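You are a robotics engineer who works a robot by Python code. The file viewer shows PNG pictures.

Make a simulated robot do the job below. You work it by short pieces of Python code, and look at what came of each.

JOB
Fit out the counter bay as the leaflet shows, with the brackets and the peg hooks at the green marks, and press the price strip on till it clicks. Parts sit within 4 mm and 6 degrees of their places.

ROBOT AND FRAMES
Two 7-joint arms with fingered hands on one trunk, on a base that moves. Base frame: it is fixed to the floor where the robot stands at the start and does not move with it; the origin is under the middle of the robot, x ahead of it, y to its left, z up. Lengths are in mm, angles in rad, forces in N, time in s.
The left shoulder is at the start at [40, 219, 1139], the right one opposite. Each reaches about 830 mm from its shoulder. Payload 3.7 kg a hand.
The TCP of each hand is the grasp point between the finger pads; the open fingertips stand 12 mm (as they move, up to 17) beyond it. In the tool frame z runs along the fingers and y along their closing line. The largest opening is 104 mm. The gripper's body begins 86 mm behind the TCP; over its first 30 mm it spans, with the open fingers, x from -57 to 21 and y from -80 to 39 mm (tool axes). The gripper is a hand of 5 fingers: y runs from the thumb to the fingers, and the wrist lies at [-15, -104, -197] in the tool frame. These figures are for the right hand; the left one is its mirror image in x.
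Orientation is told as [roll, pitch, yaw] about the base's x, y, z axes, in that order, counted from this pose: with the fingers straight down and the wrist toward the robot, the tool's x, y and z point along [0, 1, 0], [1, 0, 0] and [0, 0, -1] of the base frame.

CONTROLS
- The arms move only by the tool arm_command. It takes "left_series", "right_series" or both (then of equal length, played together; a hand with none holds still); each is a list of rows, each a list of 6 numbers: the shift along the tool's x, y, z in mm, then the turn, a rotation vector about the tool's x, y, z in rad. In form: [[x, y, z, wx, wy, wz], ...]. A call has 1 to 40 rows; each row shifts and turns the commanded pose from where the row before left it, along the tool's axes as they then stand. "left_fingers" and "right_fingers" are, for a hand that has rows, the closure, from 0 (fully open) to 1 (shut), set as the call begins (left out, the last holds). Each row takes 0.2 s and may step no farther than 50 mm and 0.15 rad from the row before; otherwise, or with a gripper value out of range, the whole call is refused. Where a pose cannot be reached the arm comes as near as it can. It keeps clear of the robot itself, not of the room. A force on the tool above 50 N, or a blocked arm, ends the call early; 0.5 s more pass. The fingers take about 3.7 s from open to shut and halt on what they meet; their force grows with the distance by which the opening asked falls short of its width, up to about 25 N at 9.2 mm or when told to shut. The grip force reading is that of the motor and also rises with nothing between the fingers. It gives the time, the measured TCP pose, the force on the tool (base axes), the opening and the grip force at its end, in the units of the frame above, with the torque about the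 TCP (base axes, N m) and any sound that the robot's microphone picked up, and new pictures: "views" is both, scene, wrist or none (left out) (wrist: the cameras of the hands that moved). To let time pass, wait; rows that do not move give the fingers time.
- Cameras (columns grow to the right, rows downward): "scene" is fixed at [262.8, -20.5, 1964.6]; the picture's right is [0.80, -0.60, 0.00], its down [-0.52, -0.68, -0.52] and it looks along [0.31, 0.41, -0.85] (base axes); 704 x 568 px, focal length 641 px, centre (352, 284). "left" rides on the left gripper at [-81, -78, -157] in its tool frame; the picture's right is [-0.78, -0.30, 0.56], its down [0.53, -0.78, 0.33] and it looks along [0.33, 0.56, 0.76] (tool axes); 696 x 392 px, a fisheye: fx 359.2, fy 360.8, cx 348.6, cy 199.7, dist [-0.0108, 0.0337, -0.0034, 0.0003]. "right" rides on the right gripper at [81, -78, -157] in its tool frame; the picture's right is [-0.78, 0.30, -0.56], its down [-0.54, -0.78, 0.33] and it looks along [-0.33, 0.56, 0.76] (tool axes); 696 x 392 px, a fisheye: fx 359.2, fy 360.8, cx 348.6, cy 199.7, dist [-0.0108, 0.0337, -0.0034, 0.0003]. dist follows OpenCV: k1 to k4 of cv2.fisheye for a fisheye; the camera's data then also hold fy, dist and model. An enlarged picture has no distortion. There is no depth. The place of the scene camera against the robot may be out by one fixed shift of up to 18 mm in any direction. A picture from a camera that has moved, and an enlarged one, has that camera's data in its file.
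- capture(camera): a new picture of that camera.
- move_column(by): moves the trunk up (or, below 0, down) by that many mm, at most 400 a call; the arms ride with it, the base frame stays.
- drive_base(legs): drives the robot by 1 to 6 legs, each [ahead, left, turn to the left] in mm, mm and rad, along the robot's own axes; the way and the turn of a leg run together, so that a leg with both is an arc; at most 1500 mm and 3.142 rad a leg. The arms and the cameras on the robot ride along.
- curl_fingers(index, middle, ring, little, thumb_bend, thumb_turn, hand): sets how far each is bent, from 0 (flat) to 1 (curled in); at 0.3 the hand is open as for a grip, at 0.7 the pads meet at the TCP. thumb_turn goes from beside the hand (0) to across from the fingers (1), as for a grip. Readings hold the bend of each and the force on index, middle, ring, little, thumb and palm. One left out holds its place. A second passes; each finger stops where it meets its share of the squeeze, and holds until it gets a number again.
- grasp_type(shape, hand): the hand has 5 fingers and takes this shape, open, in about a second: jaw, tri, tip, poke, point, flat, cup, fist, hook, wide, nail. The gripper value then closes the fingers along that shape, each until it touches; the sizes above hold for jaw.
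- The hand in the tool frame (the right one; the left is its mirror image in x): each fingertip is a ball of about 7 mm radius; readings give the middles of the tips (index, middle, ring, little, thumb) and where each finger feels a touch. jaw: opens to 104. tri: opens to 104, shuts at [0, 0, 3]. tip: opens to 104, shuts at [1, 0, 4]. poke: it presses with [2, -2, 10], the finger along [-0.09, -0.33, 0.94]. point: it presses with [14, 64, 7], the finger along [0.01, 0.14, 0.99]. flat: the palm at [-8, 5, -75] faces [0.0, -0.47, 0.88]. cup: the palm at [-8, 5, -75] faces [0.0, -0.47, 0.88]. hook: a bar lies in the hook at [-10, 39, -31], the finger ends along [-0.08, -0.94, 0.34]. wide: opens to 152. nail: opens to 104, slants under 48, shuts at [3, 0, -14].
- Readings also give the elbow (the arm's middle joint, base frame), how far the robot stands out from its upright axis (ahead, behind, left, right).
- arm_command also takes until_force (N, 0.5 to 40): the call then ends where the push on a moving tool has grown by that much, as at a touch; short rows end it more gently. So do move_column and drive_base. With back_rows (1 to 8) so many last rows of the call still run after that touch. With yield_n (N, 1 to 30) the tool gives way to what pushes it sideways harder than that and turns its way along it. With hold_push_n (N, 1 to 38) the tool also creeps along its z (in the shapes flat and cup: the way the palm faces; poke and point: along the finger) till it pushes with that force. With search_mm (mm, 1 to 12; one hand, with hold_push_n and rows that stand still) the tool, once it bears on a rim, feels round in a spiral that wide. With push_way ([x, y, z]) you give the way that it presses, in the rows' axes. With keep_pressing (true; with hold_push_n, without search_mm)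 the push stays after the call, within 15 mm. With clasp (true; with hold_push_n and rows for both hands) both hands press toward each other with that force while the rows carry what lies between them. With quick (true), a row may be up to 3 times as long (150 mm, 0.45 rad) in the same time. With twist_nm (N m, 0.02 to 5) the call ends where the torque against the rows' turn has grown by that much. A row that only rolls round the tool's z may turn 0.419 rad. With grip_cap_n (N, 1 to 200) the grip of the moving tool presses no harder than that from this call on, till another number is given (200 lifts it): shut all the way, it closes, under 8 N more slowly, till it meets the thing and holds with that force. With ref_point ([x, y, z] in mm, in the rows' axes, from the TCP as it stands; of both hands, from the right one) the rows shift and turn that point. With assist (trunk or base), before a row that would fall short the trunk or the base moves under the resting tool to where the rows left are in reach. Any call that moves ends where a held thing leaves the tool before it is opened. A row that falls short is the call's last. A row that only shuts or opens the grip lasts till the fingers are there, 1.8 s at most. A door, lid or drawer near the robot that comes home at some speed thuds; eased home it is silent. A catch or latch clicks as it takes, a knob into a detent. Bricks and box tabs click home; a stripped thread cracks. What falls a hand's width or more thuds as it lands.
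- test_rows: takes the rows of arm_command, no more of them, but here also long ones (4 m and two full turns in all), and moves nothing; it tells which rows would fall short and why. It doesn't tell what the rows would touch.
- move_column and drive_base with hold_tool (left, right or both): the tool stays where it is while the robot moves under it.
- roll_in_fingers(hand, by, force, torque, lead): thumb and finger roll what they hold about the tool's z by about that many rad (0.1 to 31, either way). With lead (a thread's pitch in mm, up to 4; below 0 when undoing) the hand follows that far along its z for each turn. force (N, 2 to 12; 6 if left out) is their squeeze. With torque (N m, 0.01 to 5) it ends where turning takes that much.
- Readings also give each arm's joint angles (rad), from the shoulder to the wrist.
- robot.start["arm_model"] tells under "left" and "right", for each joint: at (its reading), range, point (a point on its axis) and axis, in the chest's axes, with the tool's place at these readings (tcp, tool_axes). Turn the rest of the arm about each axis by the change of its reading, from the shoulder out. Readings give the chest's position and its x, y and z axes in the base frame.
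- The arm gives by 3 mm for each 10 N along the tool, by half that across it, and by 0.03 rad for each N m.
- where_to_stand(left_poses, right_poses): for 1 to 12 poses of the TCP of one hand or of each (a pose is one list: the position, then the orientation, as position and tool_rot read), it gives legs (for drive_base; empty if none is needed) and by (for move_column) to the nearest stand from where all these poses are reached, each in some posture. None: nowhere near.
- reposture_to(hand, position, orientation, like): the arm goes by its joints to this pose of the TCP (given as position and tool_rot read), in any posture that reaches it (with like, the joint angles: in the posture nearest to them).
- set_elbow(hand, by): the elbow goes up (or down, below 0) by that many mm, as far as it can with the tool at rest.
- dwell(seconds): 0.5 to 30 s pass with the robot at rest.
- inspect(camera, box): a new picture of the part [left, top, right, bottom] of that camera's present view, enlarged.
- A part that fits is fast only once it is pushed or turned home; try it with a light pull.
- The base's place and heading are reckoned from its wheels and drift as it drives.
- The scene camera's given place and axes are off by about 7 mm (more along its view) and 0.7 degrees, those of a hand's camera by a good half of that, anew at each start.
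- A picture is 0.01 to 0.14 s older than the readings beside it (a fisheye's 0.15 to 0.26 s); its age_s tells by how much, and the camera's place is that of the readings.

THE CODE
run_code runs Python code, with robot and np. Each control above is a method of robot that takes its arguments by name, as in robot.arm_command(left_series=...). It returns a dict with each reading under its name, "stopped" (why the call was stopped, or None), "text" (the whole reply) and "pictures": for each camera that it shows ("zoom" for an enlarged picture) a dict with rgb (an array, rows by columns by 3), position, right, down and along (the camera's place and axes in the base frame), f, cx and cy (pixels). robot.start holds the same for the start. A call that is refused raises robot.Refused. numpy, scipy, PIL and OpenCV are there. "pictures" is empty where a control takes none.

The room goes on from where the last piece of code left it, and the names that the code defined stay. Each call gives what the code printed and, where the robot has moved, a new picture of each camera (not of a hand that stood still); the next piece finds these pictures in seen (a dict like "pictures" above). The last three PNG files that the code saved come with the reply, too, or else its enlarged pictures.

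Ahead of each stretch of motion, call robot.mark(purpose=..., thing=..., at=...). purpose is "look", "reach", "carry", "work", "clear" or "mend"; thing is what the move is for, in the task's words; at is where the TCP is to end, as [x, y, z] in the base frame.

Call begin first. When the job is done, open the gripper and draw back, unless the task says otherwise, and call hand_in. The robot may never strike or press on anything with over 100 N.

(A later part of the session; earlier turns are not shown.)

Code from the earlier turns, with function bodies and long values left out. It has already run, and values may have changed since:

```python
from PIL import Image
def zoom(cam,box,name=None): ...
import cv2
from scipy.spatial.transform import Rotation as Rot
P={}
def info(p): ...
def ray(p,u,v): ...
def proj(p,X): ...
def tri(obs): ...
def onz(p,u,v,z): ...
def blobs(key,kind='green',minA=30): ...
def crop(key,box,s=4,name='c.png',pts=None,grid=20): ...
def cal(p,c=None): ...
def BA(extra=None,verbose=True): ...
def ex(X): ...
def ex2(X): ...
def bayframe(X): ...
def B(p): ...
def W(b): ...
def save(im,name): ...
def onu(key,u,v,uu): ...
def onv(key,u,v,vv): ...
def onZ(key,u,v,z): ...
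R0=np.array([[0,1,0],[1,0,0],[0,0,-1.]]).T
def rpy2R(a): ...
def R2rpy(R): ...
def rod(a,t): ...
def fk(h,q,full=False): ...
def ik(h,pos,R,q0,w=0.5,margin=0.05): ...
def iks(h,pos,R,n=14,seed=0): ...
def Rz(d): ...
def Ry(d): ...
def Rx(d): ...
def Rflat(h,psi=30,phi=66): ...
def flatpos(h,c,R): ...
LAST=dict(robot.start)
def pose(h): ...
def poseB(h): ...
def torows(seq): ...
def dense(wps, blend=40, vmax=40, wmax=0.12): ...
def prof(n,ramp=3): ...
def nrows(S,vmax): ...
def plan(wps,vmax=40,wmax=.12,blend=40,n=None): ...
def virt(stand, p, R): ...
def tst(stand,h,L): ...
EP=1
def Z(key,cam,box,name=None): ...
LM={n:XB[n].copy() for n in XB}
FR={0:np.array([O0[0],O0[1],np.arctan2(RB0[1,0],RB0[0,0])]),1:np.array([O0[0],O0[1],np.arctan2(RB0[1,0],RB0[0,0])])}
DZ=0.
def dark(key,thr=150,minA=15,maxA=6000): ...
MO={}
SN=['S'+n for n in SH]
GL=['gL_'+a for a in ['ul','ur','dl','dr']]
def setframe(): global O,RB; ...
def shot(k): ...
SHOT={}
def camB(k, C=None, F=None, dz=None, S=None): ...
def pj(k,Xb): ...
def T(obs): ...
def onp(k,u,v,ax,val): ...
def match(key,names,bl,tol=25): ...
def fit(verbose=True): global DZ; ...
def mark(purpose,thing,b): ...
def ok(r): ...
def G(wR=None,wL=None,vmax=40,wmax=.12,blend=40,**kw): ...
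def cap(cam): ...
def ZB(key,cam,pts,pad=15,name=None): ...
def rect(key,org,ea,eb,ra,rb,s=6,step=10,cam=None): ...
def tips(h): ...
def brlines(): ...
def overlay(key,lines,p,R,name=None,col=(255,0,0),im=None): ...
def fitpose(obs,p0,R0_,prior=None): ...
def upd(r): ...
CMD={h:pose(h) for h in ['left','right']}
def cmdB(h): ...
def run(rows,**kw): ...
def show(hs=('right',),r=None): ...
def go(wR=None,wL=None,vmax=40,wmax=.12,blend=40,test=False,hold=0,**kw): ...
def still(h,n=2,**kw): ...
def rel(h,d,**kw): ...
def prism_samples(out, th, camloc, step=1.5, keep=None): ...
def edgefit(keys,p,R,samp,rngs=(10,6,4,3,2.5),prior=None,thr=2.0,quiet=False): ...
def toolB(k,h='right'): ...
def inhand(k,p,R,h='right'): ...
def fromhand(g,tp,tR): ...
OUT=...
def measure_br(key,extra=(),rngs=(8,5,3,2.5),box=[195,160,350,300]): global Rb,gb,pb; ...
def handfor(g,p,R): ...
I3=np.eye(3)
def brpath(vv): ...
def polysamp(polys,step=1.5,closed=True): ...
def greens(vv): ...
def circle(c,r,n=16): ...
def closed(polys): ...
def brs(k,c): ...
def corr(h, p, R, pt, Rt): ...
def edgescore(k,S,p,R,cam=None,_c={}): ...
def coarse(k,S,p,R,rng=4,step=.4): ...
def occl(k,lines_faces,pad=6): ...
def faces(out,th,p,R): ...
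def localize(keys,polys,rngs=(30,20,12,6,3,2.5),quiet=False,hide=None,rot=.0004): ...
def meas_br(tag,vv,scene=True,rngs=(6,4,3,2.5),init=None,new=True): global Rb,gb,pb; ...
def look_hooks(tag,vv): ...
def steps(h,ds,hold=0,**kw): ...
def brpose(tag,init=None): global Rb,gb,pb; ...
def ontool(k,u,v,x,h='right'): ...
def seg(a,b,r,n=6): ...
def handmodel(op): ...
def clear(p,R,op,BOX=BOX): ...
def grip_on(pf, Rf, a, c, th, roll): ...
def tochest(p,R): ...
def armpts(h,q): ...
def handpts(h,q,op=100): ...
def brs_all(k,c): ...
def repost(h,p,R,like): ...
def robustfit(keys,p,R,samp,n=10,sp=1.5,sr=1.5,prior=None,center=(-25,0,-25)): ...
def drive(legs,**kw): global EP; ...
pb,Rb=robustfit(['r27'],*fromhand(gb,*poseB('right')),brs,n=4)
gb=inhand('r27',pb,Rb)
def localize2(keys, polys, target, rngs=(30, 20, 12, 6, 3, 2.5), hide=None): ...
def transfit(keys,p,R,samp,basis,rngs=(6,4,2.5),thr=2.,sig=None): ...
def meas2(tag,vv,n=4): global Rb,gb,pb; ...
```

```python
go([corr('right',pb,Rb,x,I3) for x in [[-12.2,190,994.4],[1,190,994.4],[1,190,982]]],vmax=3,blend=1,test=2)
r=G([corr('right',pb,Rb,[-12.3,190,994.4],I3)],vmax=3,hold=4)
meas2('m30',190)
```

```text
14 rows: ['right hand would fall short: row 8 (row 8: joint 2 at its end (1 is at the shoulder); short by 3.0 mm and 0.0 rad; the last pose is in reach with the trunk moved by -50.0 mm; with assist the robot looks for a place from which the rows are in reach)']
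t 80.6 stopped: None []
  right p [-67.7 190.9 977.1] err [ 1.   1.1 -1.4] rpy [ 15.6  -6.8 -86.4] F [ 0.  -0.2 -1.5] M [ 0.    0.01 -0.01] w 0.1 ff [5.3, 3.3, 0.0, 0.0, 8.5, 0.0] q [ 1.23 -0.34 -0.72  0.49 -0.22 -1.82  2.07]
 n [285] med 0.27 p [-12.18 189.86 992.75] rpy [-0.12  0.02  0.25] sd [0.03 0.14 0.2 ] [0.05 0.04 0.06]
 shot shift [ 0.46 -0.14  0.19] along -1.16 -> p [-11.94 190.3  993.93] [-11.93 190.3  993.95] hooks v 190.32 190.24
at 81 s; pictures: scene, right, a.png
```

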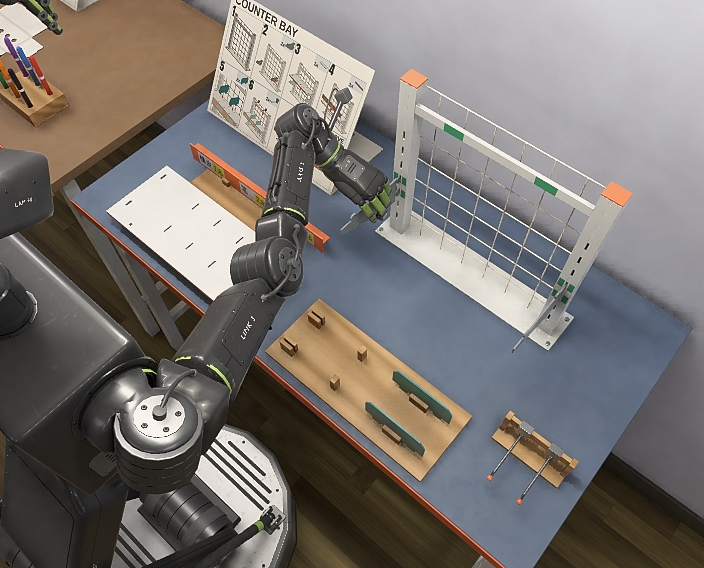

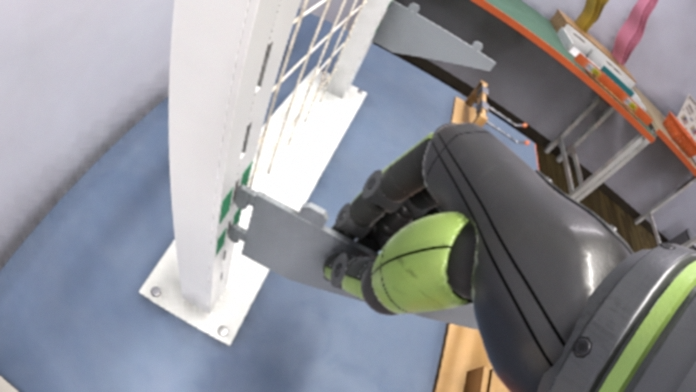

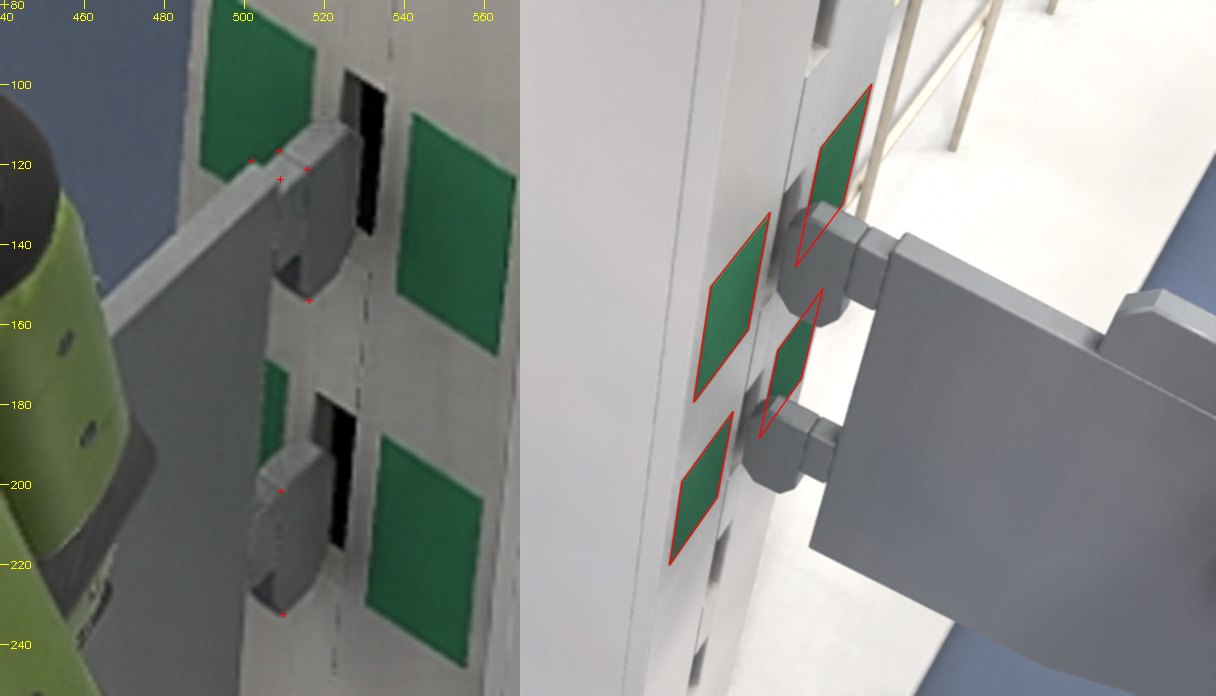

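```python
r=rel('right',[-20,-0.3,0.4],vmax=10)
r=drive([[16.,0.,0.]])
r=upd(robot.dwell(seconds=0.6))
Z('l31','left',[430,110,696,340],'-');match('l31',SN,dark('l31',150))
meas2('m31',190)
go([corr('right',pb,Rb,x,I3) for x in [[-12.2,190,994.4],[2,190,994.4],[2,190,982]]],vmax=3,blend=1,test=2)
```

```text
t 81.7 stopped: None []
  right p [-86.5 189.8 978.8] err [ 2.3  0.2 -0.1] rpy [ 15.6  -6.9 -86.4] F [ 0.6 -0.4 -2.2] M [-0.02 -0.02  0.03] w 0.1 ff [5.3, 3.3, 0.1, 0.1, 8.6, 0.1] q [ 1.19 -0.22 -0.93  0.73 -0.02 -1.96  2.13]
t 83.1 stopped: None []
  right p [-69.2 190.1 978.6] err [ 4.4  2.8 -0.3] rpy [ 15.5  -6.8 -86.4] F [-0.6  0.3 -2.2] M [-0.03 -0.01  0.03] w 0.1 ff [5.3, 3.4, 0.0, 0.1, 8.7, 0.0] q [ 1.19 -0.22 -0.93  0.73 -0.02 -1.96  2.13]
  left p [-386.4  633.6 1311.7] err [ 4.6  4.8 -0.4] rpy [-0.2  0.2  0. ] F [-0.   0.8  0.5] M [-0.   -0.02 -0.03] w 103.9 ff [0.0, 0.0, 0.1, 0.0, 0.0, 0.0] q [ 0.53  1.93  0.31  1.97  1.98 -1.6   0.48]
[-698.649  247.897    0.108] 0.191
l31 Sbl [0.2 1.1] 59; l31 Sfl [0.3 1.5] 81; l31 Sbr [0.7 1.1] 127; l31 Sfr [0.9 1.3] 181; l31 Spl [0.3 1.4] 48; l31 Spr [0.9 1.5] 89; l31 Sd1b [0.4 1.5] 64; l31 Sd2b [0.3 1.1] 73; l31 Sd3b [0.2 0.8] 85; l31 Sd1f [0.3 1.3] 85; l31 Sd2f [0.5 1.4] 98; l31 Sd3f [0.5 1.2] 115; 
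 n [289] med 0.41 p [-16.09 188.89 994.16] rpy [-0.12 -0.03  0.26] sd [0.03 0.13 0.18] [0.05 0.04 0.06]
 shot shift [ 0.51 -0.01  0.14] along -0.98 -> p [-15.78 189.35 995.12] [-15.73 189.34 995.18] hooks v 189.36 189.28
13 rows: ['every row is in reach']
at 84 s; pictures: scene, left, a.png
```

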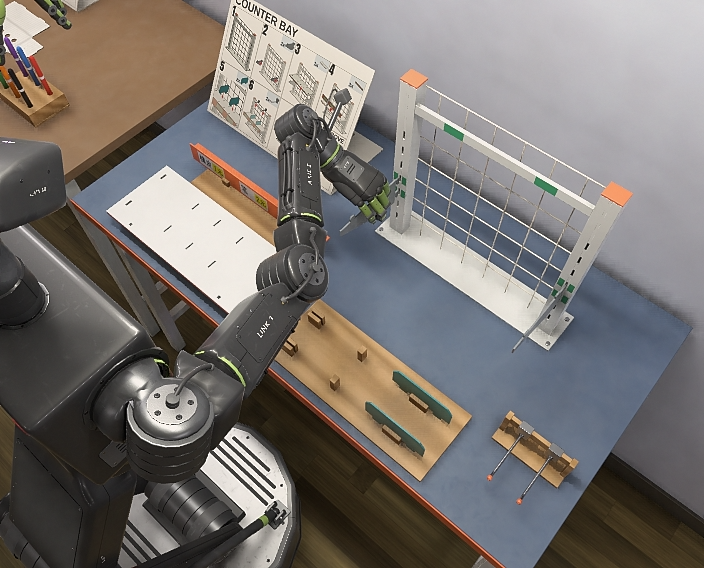

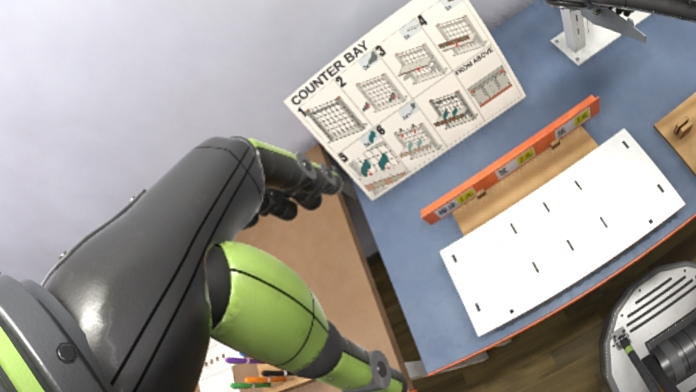

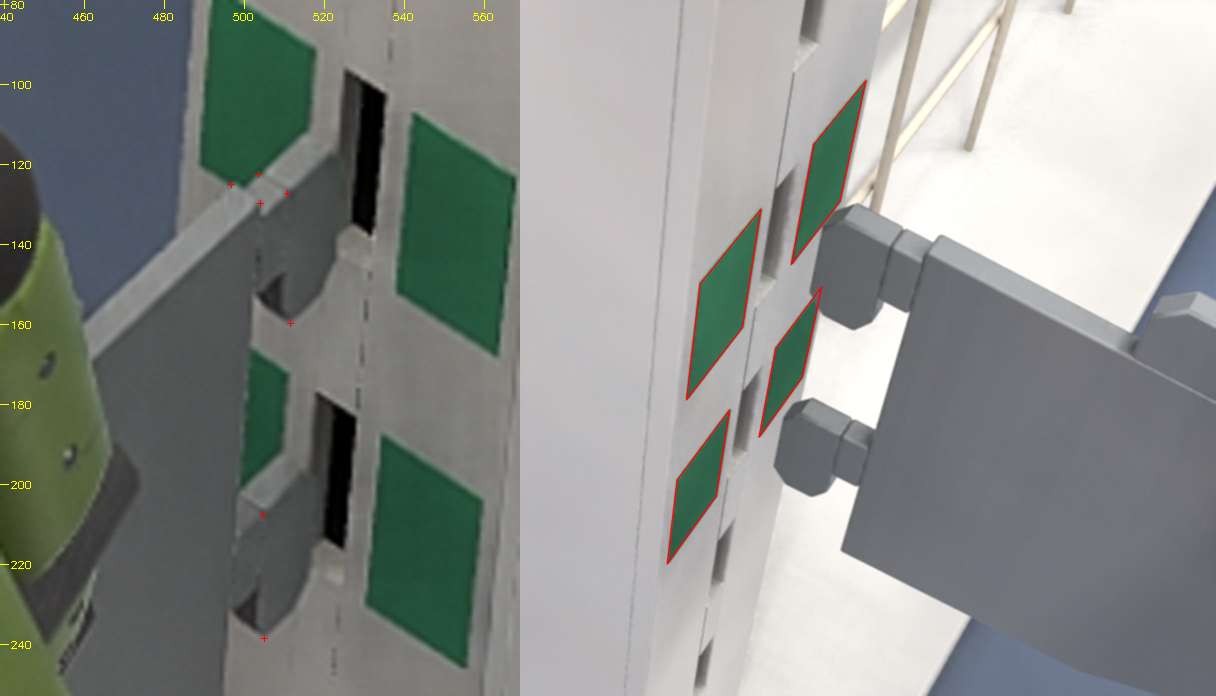

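```python
mark('work','bracket hooks into the left slots',handfor(gb,[0,190,984],I3)[0])
r=steps('right',[[1,.35,-.4],[1.5,.35,-.4],[1,0,0],[1,0,0],[1,0,0],[1.2,0,0],[1.5,0,0],[1.3,0,0]],hold=4,until_force=2.5)
if r['stopped']: upd(robot.dwell(seconds=0.5))
meas2('m32',190)
```

```text
t 85.6 stopped: stopped in row 7 (right hand): the force on the tool changed by as much as was asked; the commanded pose now lies on the row's line, as far along as the tool got ["stopped in row 7 (right hand): the force on the tool changed by as much as was asked; the commanded pose now lies on the row's line, as far along as the tool got"]
  right p [-66.4 191.4 978.5] err [0. 0. 0.] rpy [ 15.5  -6.8 -86.4] F [-1.4  0.8 -1.6] M [0.   0.01 0.01] w 0.1 ff [5.5, 3.5, 0.0, 0.1, 8.7, 0.0] q [ 1.25 -0.22 -1.06  0.68  0.14 -1.92  2.18]
 n [290] med 0.31 p [-10.83 190.57 994.93] rpy [-0.05  0.04  0.61] sd [0.03 0.14 0.2 ] [0.05 0.04 0.07]
 shot shift [-0.14 -0.11  0.04] along -0.06 -> p [-10.98 190.48 995.02] [-11.   190.49 995.  ] hooks v 190.58 190.55
at 86 s; pictures: scene, right, a.png
```

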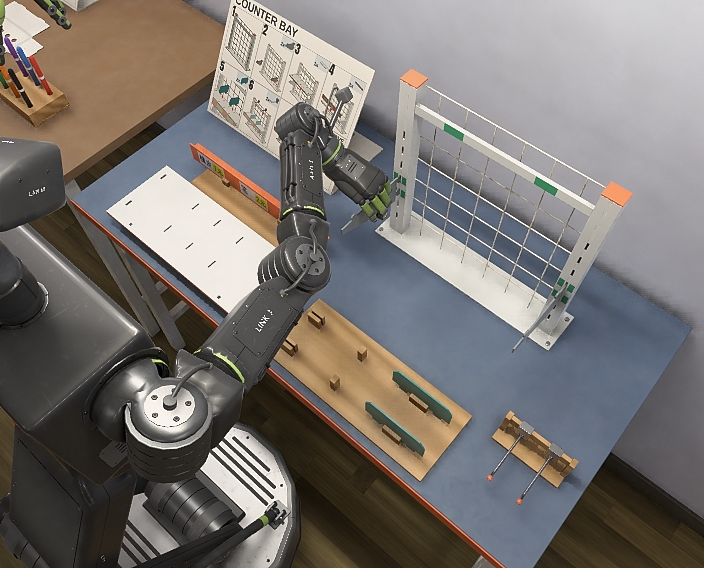

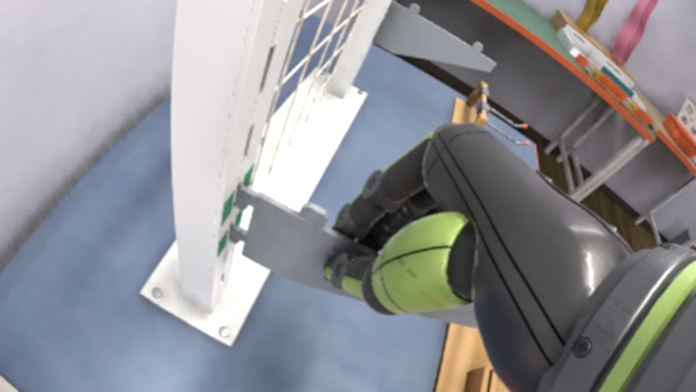

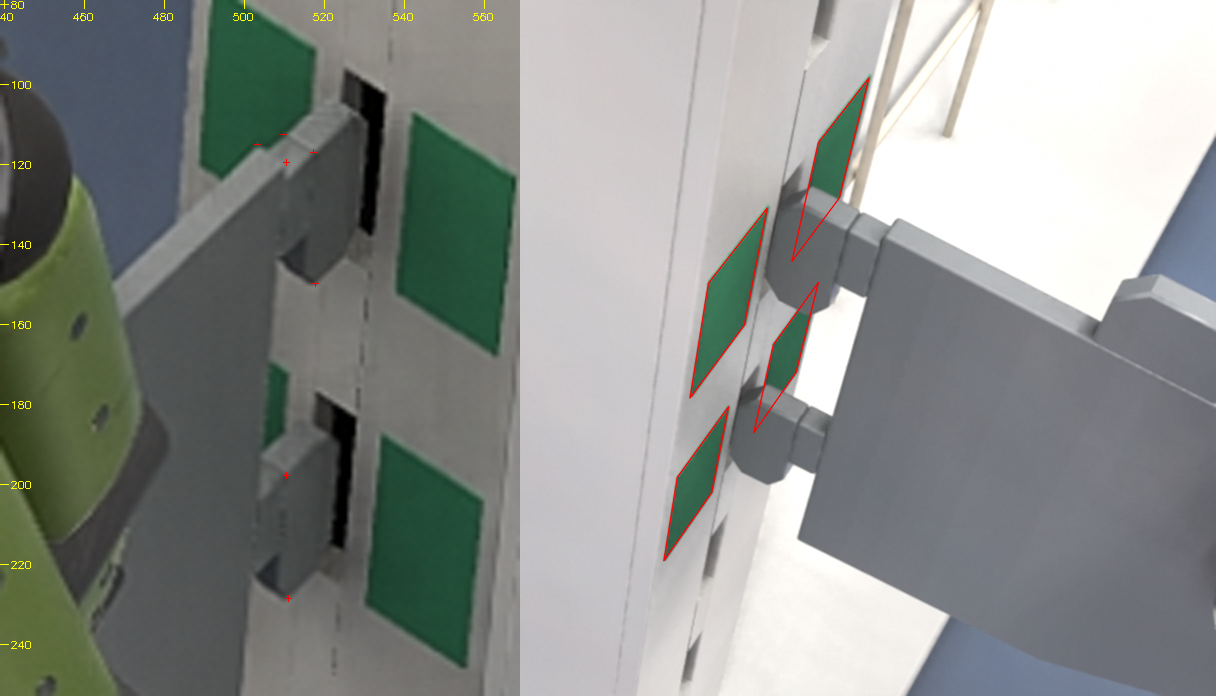

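```python
r=steps('right',[[-1.2,-.2,0],[-.3,-.5,-.4],[0,0,0],[1,0,0],[1,0,0],[1,0,0],[1.2,0,0],[1.5,0,0]],hold=4,until_force=3)
if r['stopped']: upd(robot.dwell(seconds=0.5))
meas2('m33',190)
```

```text
t 88.7 stopped: None []
  right p [-61.3 190.  977.4] err [ 0.9 -0.7 -0.7] rpy [ 15.6  -6.8 -86.4] F [ 0.1 -0.3 -1.7] M [ 0.03 -0.02  0.03] w 0.1 ff [5.3, 3.2, 0.1, 0.1, 8.6, 0.0] q [ 1.31 -0.2  -1.24  0.64  0.35 -1.88  2.25]
 n [243] med 0.26 p [ -6.99 189.29 994.01] rpy [-0.07 -0.32  0.43] sd [0.03 0.15 0.21] [0.05 0.04 0.07]
 shot shift [ 0.56 -0.23  0.25] along -0.65 -> p [ -6.55 189.38 994.81] [ -6.57 189.39 994.78] hooks v 189.45 189.4
at 89 s; pictures: scene, right, a.png
```

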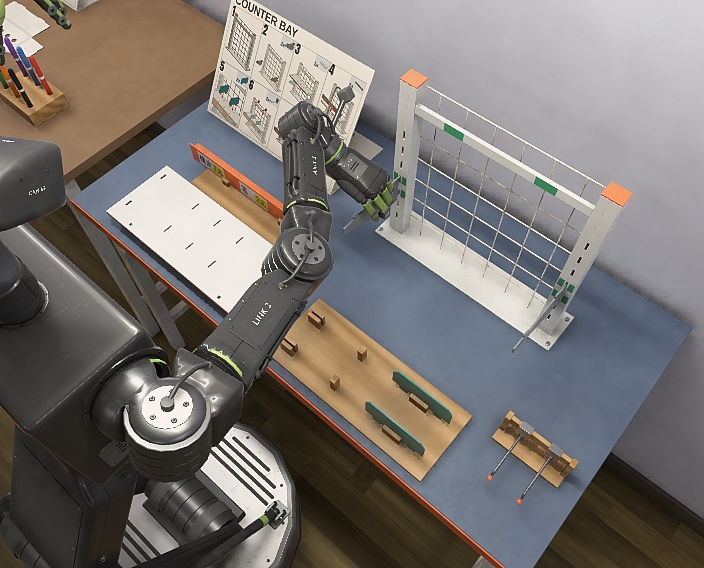

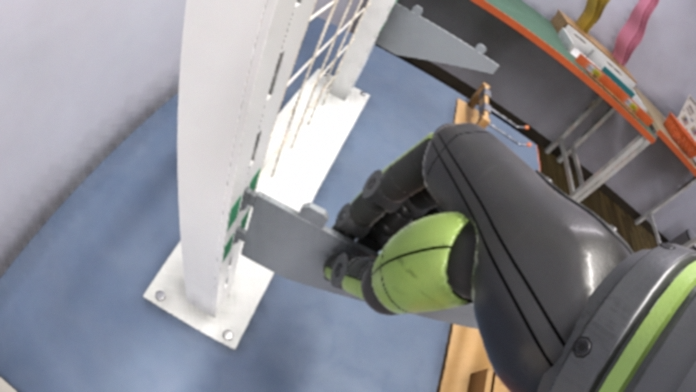

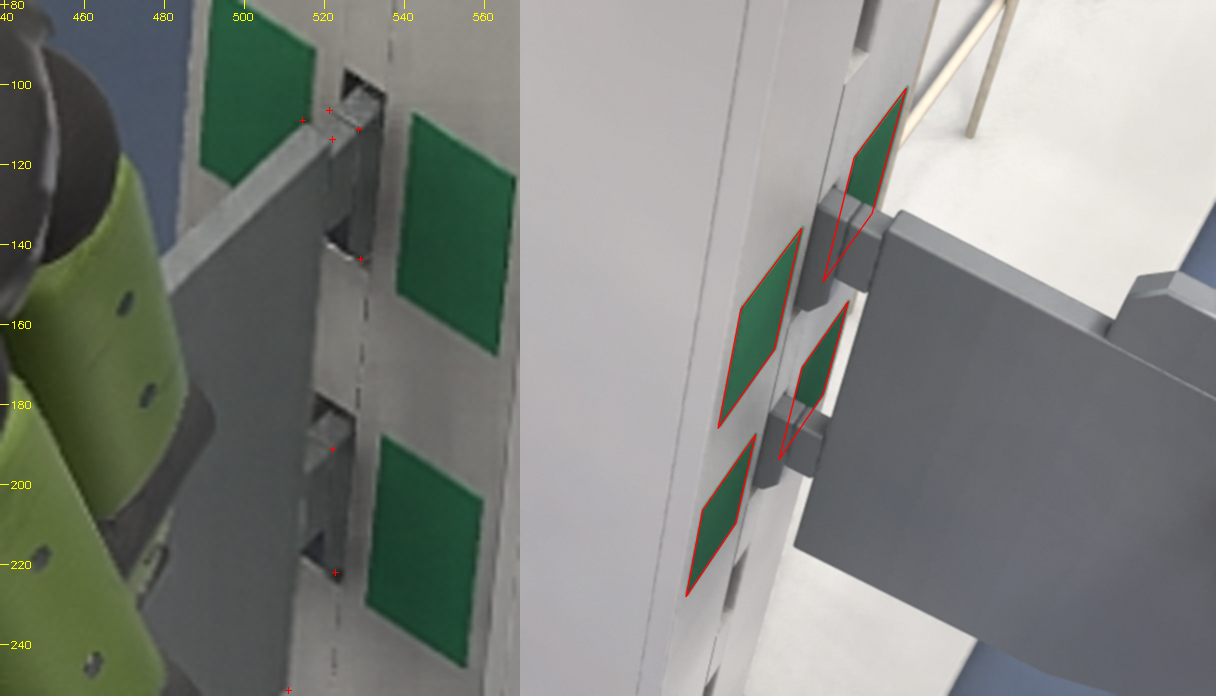

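```python
r=G([corr('right',pb,Rb,x,I3) for x in [[-.4,190.1,994.2],[-.4,190.1,983.6]]],vmax=2.2,blend=.8,hold=4,until_force=3.5)
if r['stopped']: upd(robot.dwell(seconds=0.5))
ZB('s34','scene',list(np.concatenate(greens(190)))+[[-190,190,970]],12,'-');ZB('r34','right',[[0,190,1000],[0,190,910],[-60,190,1000]],10,'-')
def sm_ends(k,c): return prism_samples(OUT,3,c,step=1.,keep=lambda q:(-18<q[0]<=0 and q[1]>-69) or q[0]<-125)
pL,RL=edgefit(['s34'],[-.4,190,984],I3,sm_ends,rngs=(6,4,2.5),prior=lambda p,R:[(p[1]-190)*5,(p[0]+.4)*10,R[2,0]*1000,R[2,1]*500])
save(np.hstack([overlay('r34',brlines(),pL,RL)[:568],overlay('s34',brlines(),pL,RL)]),'a.png')
```

```text
t 91.8 stopped: None []
  right p [-54.9 191.9 967.9] err [1.2 0.1 0.7] rpy [ 15.3  -6.3 -86.9] F [-0.1  0.  -0.2] M [-0.01 -0.02  0.04] w 0.1 ff [5.2, 3.5, 0.0, 0.0, 9.1, 0.0] q [ 1.38 -0.24 -1.44  0.51  0.58 -1.79  2.29]
 n [248] med 0.31 p [ -0.39 189.89 985.62] rpy [-0.68 -0.95  0.11] sd [0.1  0.12 0.27] [0.16 0.13 0.05]
at 92 s; pictures: scene, right, a.png
```

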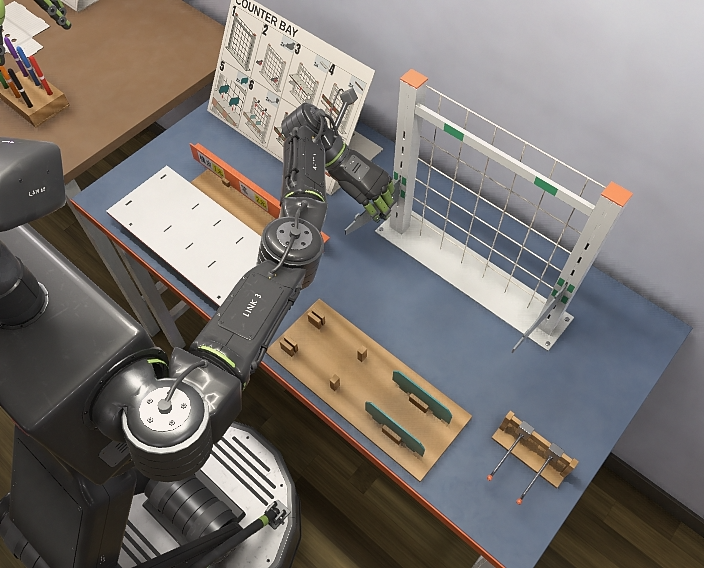

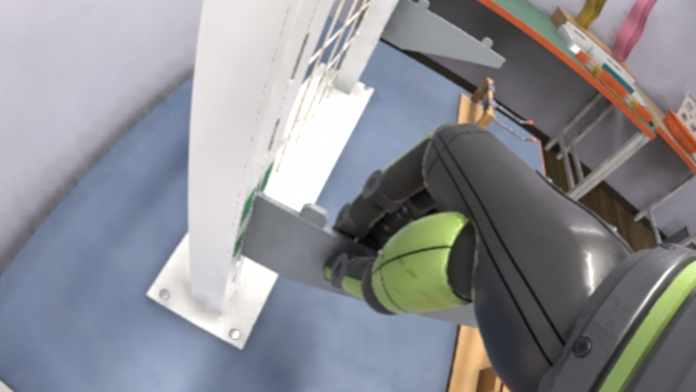

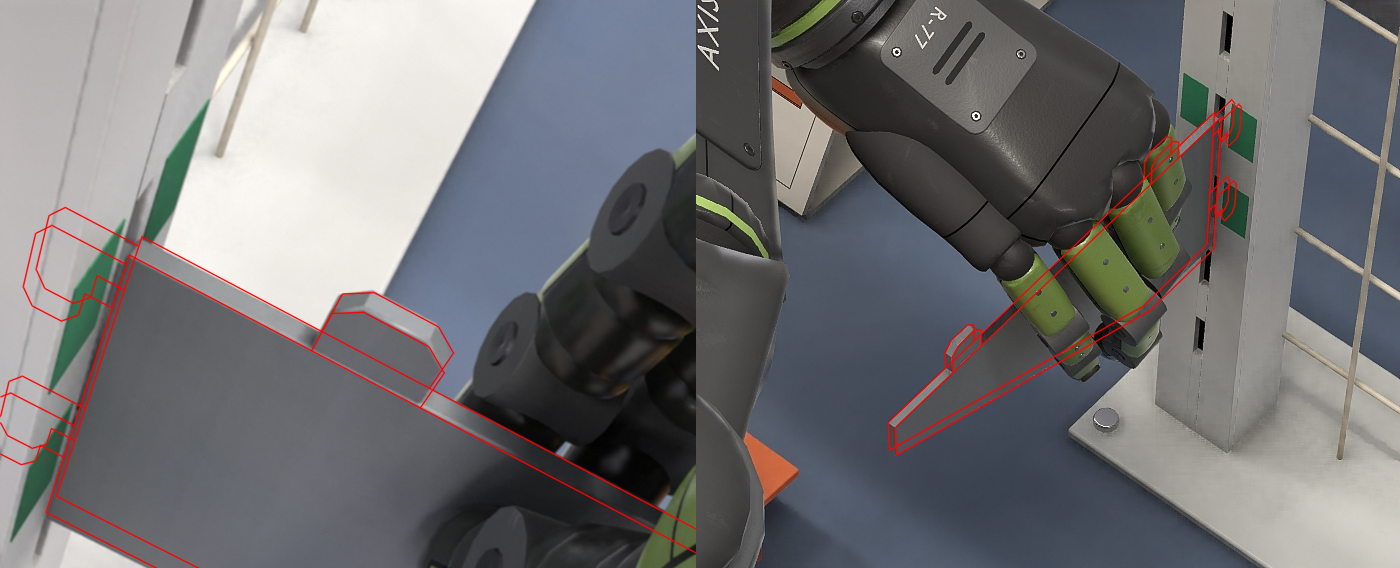

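```python
p,R=cmdB('right')
r=G([(p+[0,.2,-1.],Ry(1.5)@R)],vmax=2,wmax=.012,hold=4,until_force=4)
def seatL(tag):
    ZB('s'+tag,'scene',list(np.concatenate(greens(190)))+[[-190,190,970]],12,'-');ZB('r'+tag,'right',[[0,190,1000],[0,190,910],[-60,190,1000]],10,'-')
    pL,RL=edgefit(['s'+tag],[-.4,190,984],I3,sm_ends,rngs=(6,4,2.5),prior=lambda p,R:[(p[1]-190)*5,(p[0]+.4)*10,R[2,0]*100,R[2,1]*100])
    save(np.hstack([overlay('r'+tag,brlines(),pL,RL)[:568],overlay('s'+tag,brlines(),pL,RL)]),'a.png');return pL,RL
pL,RL=seatL('35')
```

```text
t 93.7 stopped: None []
  right p [-55.  191.8 967.3] err [ 1.1 -0.2  1.1] rpy [ 13.9  -6.3 -86.8] F [-1.4 -0.1  0.6] M [-0.01 -0.02  0.  ] w 0.1 ff [5.9, 3.3, 0.1, 0.0, 8.9, 0.0] q [ 1.39 -0.28 -1.44  0.42  0.59 -1.76  2.24]
 n [250] med 0.29 p [ -0.41 189.99 985.57] rpy [-0.75 -1.04 -0.62] sd [0.1  0.11 0.25] [0.15 0.12 0.05]
at 94 s; pictures: scene, a.png
```

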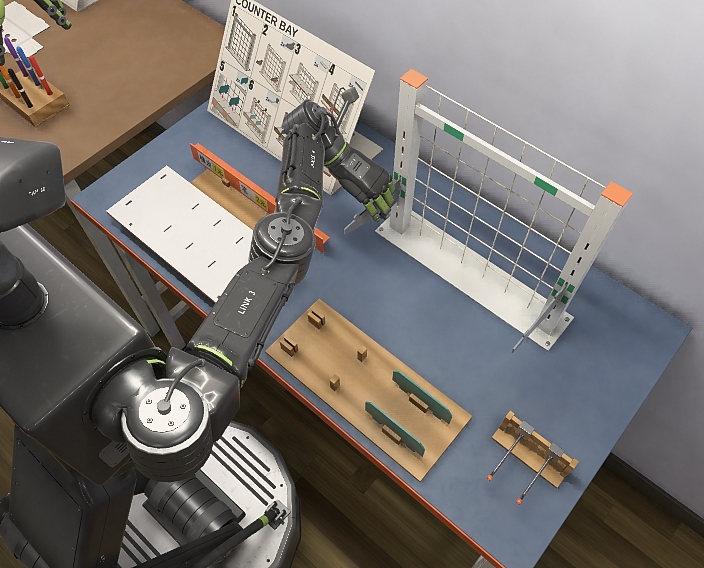

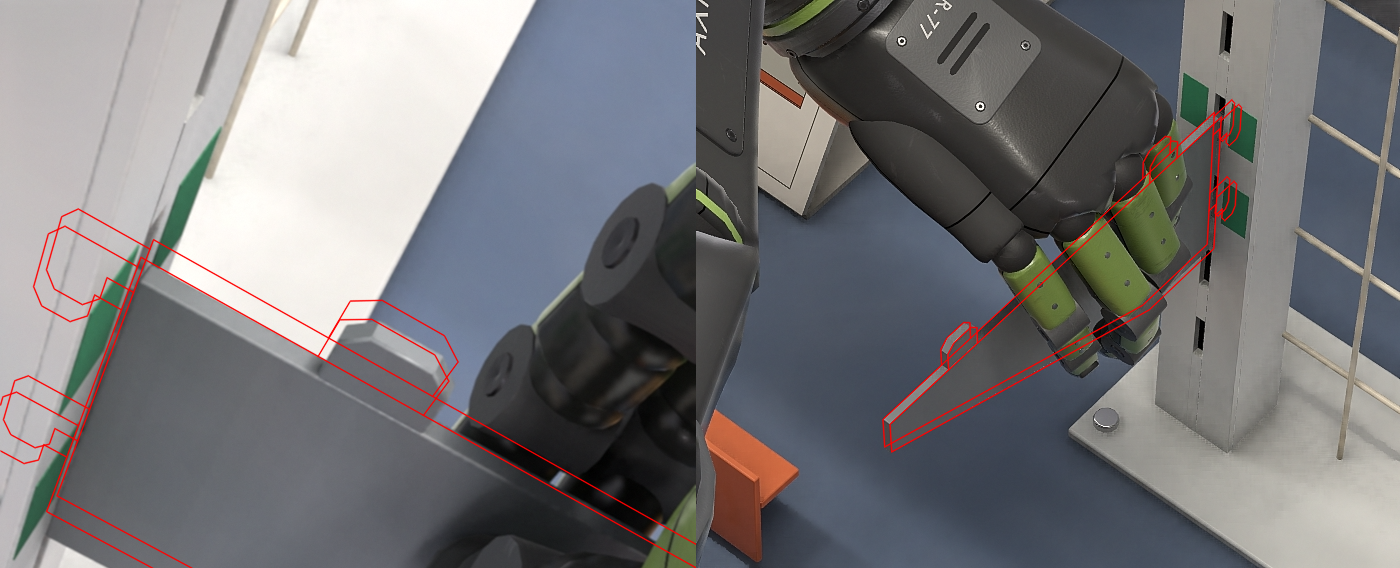

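```python
p,R=cmdB('right')
mark('clear','left bracket',p+[-30,0,75])
r=still('right',1,right_fingers=0.78)
r=G([(p+[-6,0,40],R),(p+[-30,0,75],R)],vmax=25,hold=2)
ZB('s36','scene',list(np.concatenate(greens(190)))+[[-190,190,970]],12,'-');ZB('l36','left',[[0,190,1000],[0,190,910],[-170,190,1000],LM['scrL']],10,'-')
print(pj('left',[[0,190,984],[-165,190,984]]))
pL,RL=edgefit(['s36'],pL,RL,brs_all,rngs=(6,4,2.5),prior=lambda p,R:[(p[1]-190)*5,(p[0]+.4)*10,R[2,0]*100,R[2,1]*100])
save(np.hstack([overlay('l36',brlines(),pL,RL)[:568],overlay('s36',brlines(),pL,RL)]),'a.png')
```

```text
t 95.0 stopped: None []
  right p [-55.3 191.9 966.5] err [ 0.8 -0.1  0.3] rpy [ 13.8  -6.3 -86.7] F [-0.3  0.1  0.5] M [-0.   -0.01  0.  ] w 24.5 ff [0.1, 0.1, 0.0, 0.1, 0.0, 0.0] q [ 1.38 -0.29 -1.44  0.41  0.59 -1.76  2.24]
t 96.6 stopped: None []
  right p [ -85.8  192.7 1040.5] err [ 0.3  0.7 -0.7] rpy [ 13.9  -6.3 -86.7] F [0.3 0.5 0.2] M [ 0.   -0.03  0.02] w 24.4 ff [0.0, 0.0, 0.0, 0.0, 0.0, 0.1] q [ 1.53 -0.11 -1.53  0.84  0.82 -2.    2.37]
[[572.173 -11.827]
 [637.625  35.112]]
 n [279] med 0.31 p [ -0.4  190.68 984.46] rpy [ 0.15 -0.67 -0.19] sd [0.1  0.21 0.43] [0.08 0.24 0.12]
at 97 s; pictures: scene, right, a.png
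```

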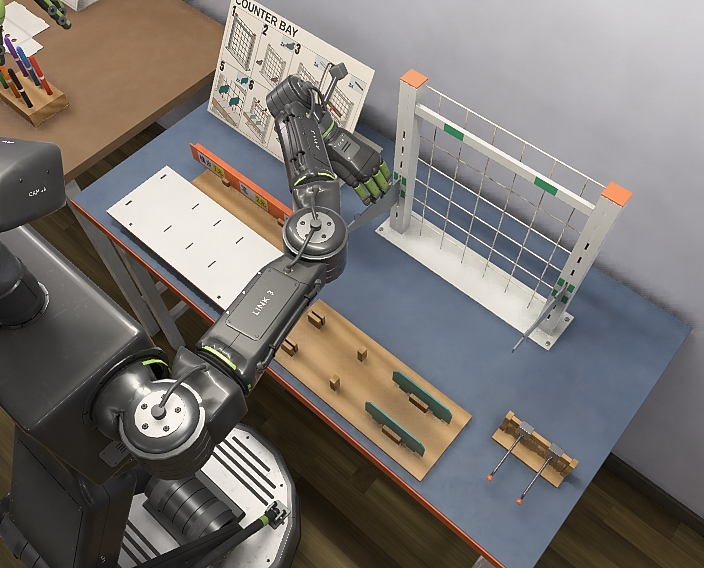

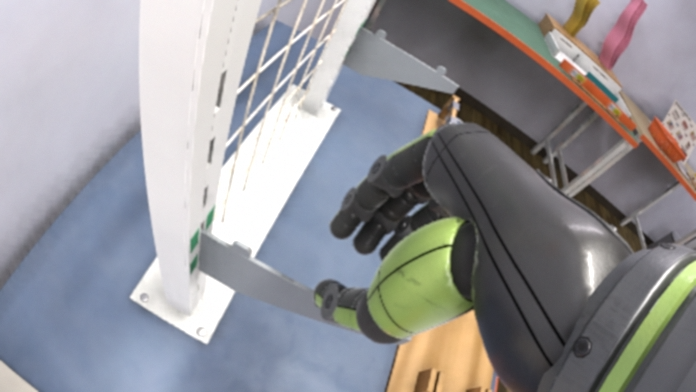

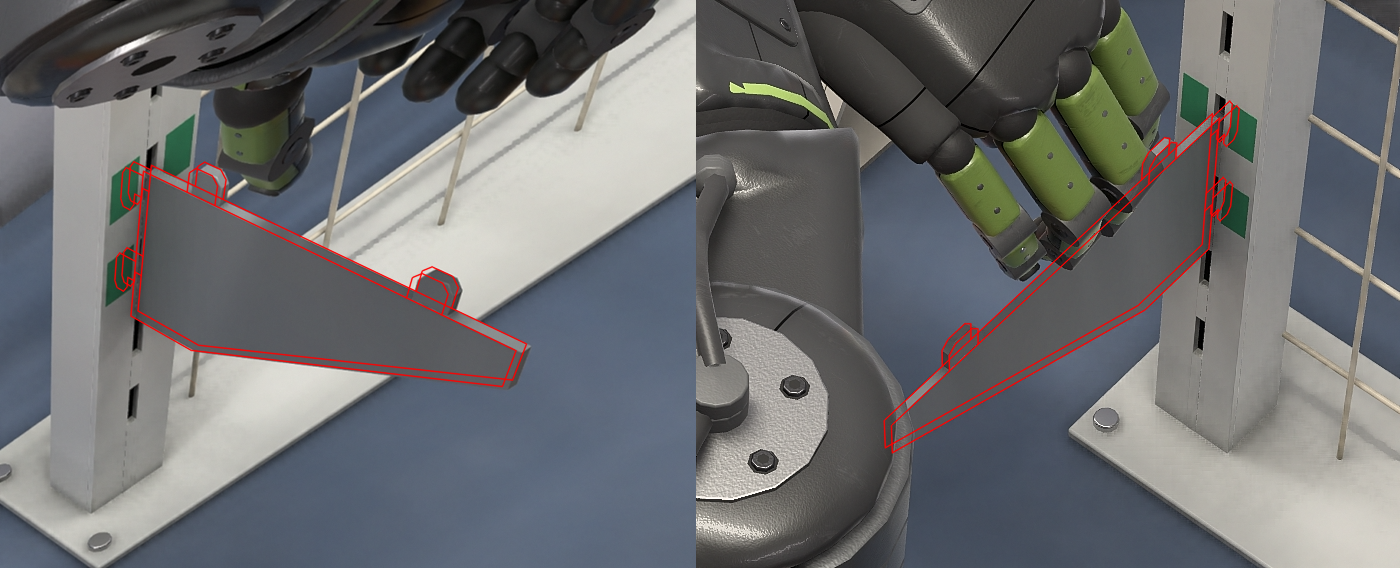

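```python
ZB('r36g','right',[LM[n] for n in GL]+[LM['scrL'],LM['scrLb'],LM['wire1']],15,'a.png');print(pj('r36g',[LM['scrL'],LM['scrLb'],LM['wire1']]))
ZB('r36r','right',[LM['scrR'],LM['wire6'],LM['wire5']],15,'b.png');print(pj('r36r',[LM['scrR'],LM['wire6'],LM['wire5']]))
MO['l36']={'scrL':(99.5,540.5),'wire1':(193,396)}
Z('l36s','left',[430,110,696,340],'-');match('l36s',SN,dark('l36s',150))
mark('reach','shelf',[-310,480,840])
for h in ['right','left']:
    r=upd(robot.grasp_type(shape='flat',hand=h));tips(h)
```

```text
[[485.119 569.008]
 [199.286 434.409]
 [504.525 231.99 ]]
[[560.893 235.08 ]
 [260.59  326.371]
 [153.94  476.125]]
l36s Sbl [1.9 2.2] 64; l36s Sfl [2.3 2.8] 85; l36s Sbr [2.8 1.8] 133; l36s Sfr [3.6 2. ] 186; l36s Spl [2.7 2.8] 52; l36s Spr [3.8 2.4] 93; l36s Sd1b [2.3 2.5] 69; l36s Sd2b [2.3 2.3] 78; l36s Sd3b [2.3 1.8] 88; l36s Sd1f [2.5 2.5] 88; l36s Sd2f [2.7 2.4] 102; l36s Sd3f [2.9 2.2] 120; 
right [[11.3, 94.5, -22.1], [-11.6, 100.8, -13.1], [-32.8, 93.1, -17.5], [-53.9, 69.1, -29.8], [45.1, 52.9, -44.3]] [0.03, 0.04, 0.04, 0.11, 0.72, 0.18] 0.1 {}
left [[-12.3, 92.0, -20.3], [11.0, 100.7, -14.7], [32.2, 91.9, -17.0], [53.1, 71.5, -30.8], [-47.1, 51.7, -44.9]] [0.02, 0.04, 0.05, 0.06, 0.34, 0.17] 0.1 {}
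at 98 s; pictures: scene, right, left, a.png, b.png
```

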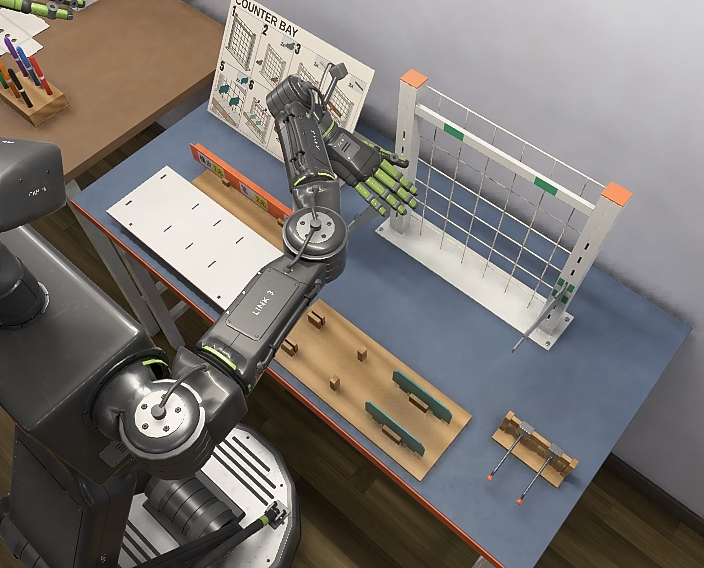

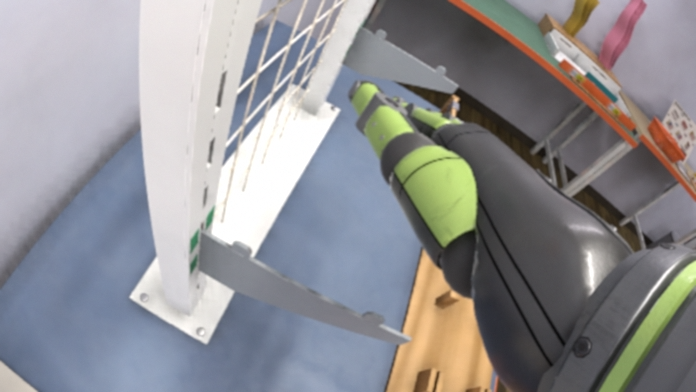

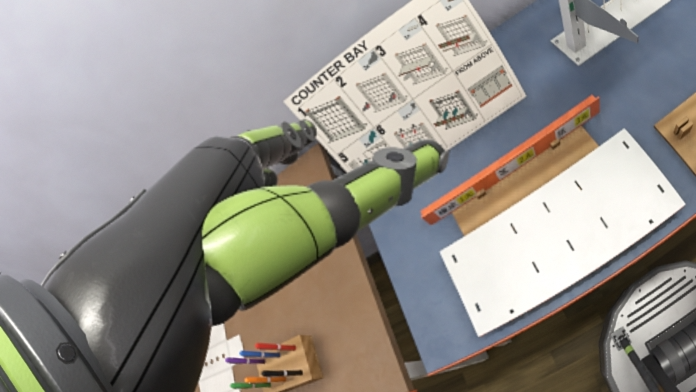

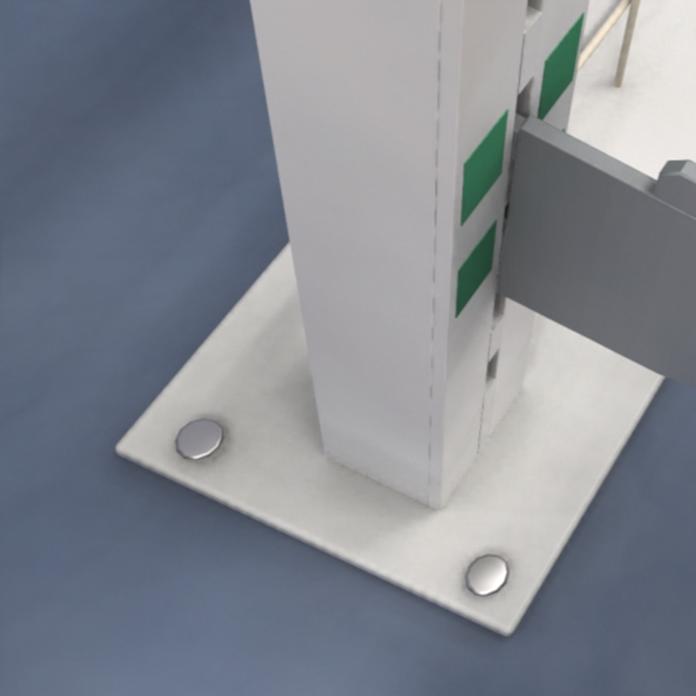

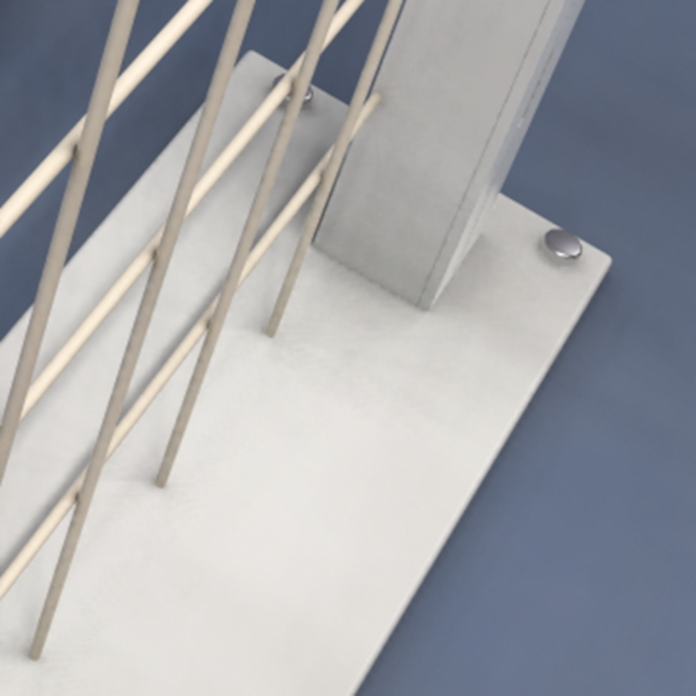

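```python
MO['r36g']={'scrL':(487,575),'scrLb':(199,438.5)};MO['r36r']={'scrR':(563.5,242),'wire6':(271,335),'wire5':(161,486)}
fit(False);print(FR[EP],DZ)
ZB('r37','right',[[0,190,1000],[0,190,910],[-170,190,1000]],10,'-')
SHOT.setdefault(shot('r37'),SHOT[shot('r36g')])
pL,RL=edgefit(['s36','l36'],pL,RL,brs_all,rngs=(6,4,2.5))
print('tabs L',pL+RL@[-30,0,11],pL+RL@[-130,0,11]);overlay('r37',brlines(),pL,RL,'a.png')
FT=np.array([[11.5,93,-21],[-11.3,100.8,-14],[-32.5,92.5,-17],[-53.5,70,-30]])
def ftips(h): return FT*([-1,1,1] if h=='left' else 1)
def RF(h,psi=28,al=7,yaw=3):
    s=1 if h=='left' else -1
    return Rz(-s*yaw)@Rx(-s*al)@Ry(-psi)@Rx(-s*62)@Rz(s*90)@R0
for yaw in [0,2,4]: print(yaw,(FT@RF('right',yaw=yaw).T).round(1).tolist())
```

```text
[891.935 391.156   0.188] -3.2616272707799174
 n [274, 369] med 0.47 p [ -0.18 190.75 984.51] rpy [-0.02 -0.77 -0.18] sd [0.07 0.05 0.07] [0.05 0.04 0.03]
tabs L [-30.328 190.852 995.108] [-130.319  191.165  993.768]
0 [[44.1, -54.6, -65.5], [28.7, -49.7, -84.8], [5.9, -48.2, -86.8], [-24.8, -50.7, -74.0]]
2 [[46.0, -53.1, -65.5], [30.4, -48.7, -84.8], [7.6, -48.0, -86.8], [-23.0, -51.5, -74.0]]
4 [[47.8, -51.4, -65.5], [32.1, -47.6, -84.8], [9.2, -47.7, -86.8], [-21.2, -52.3, -74.0]]
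at 98 s; pictures: a.png
```

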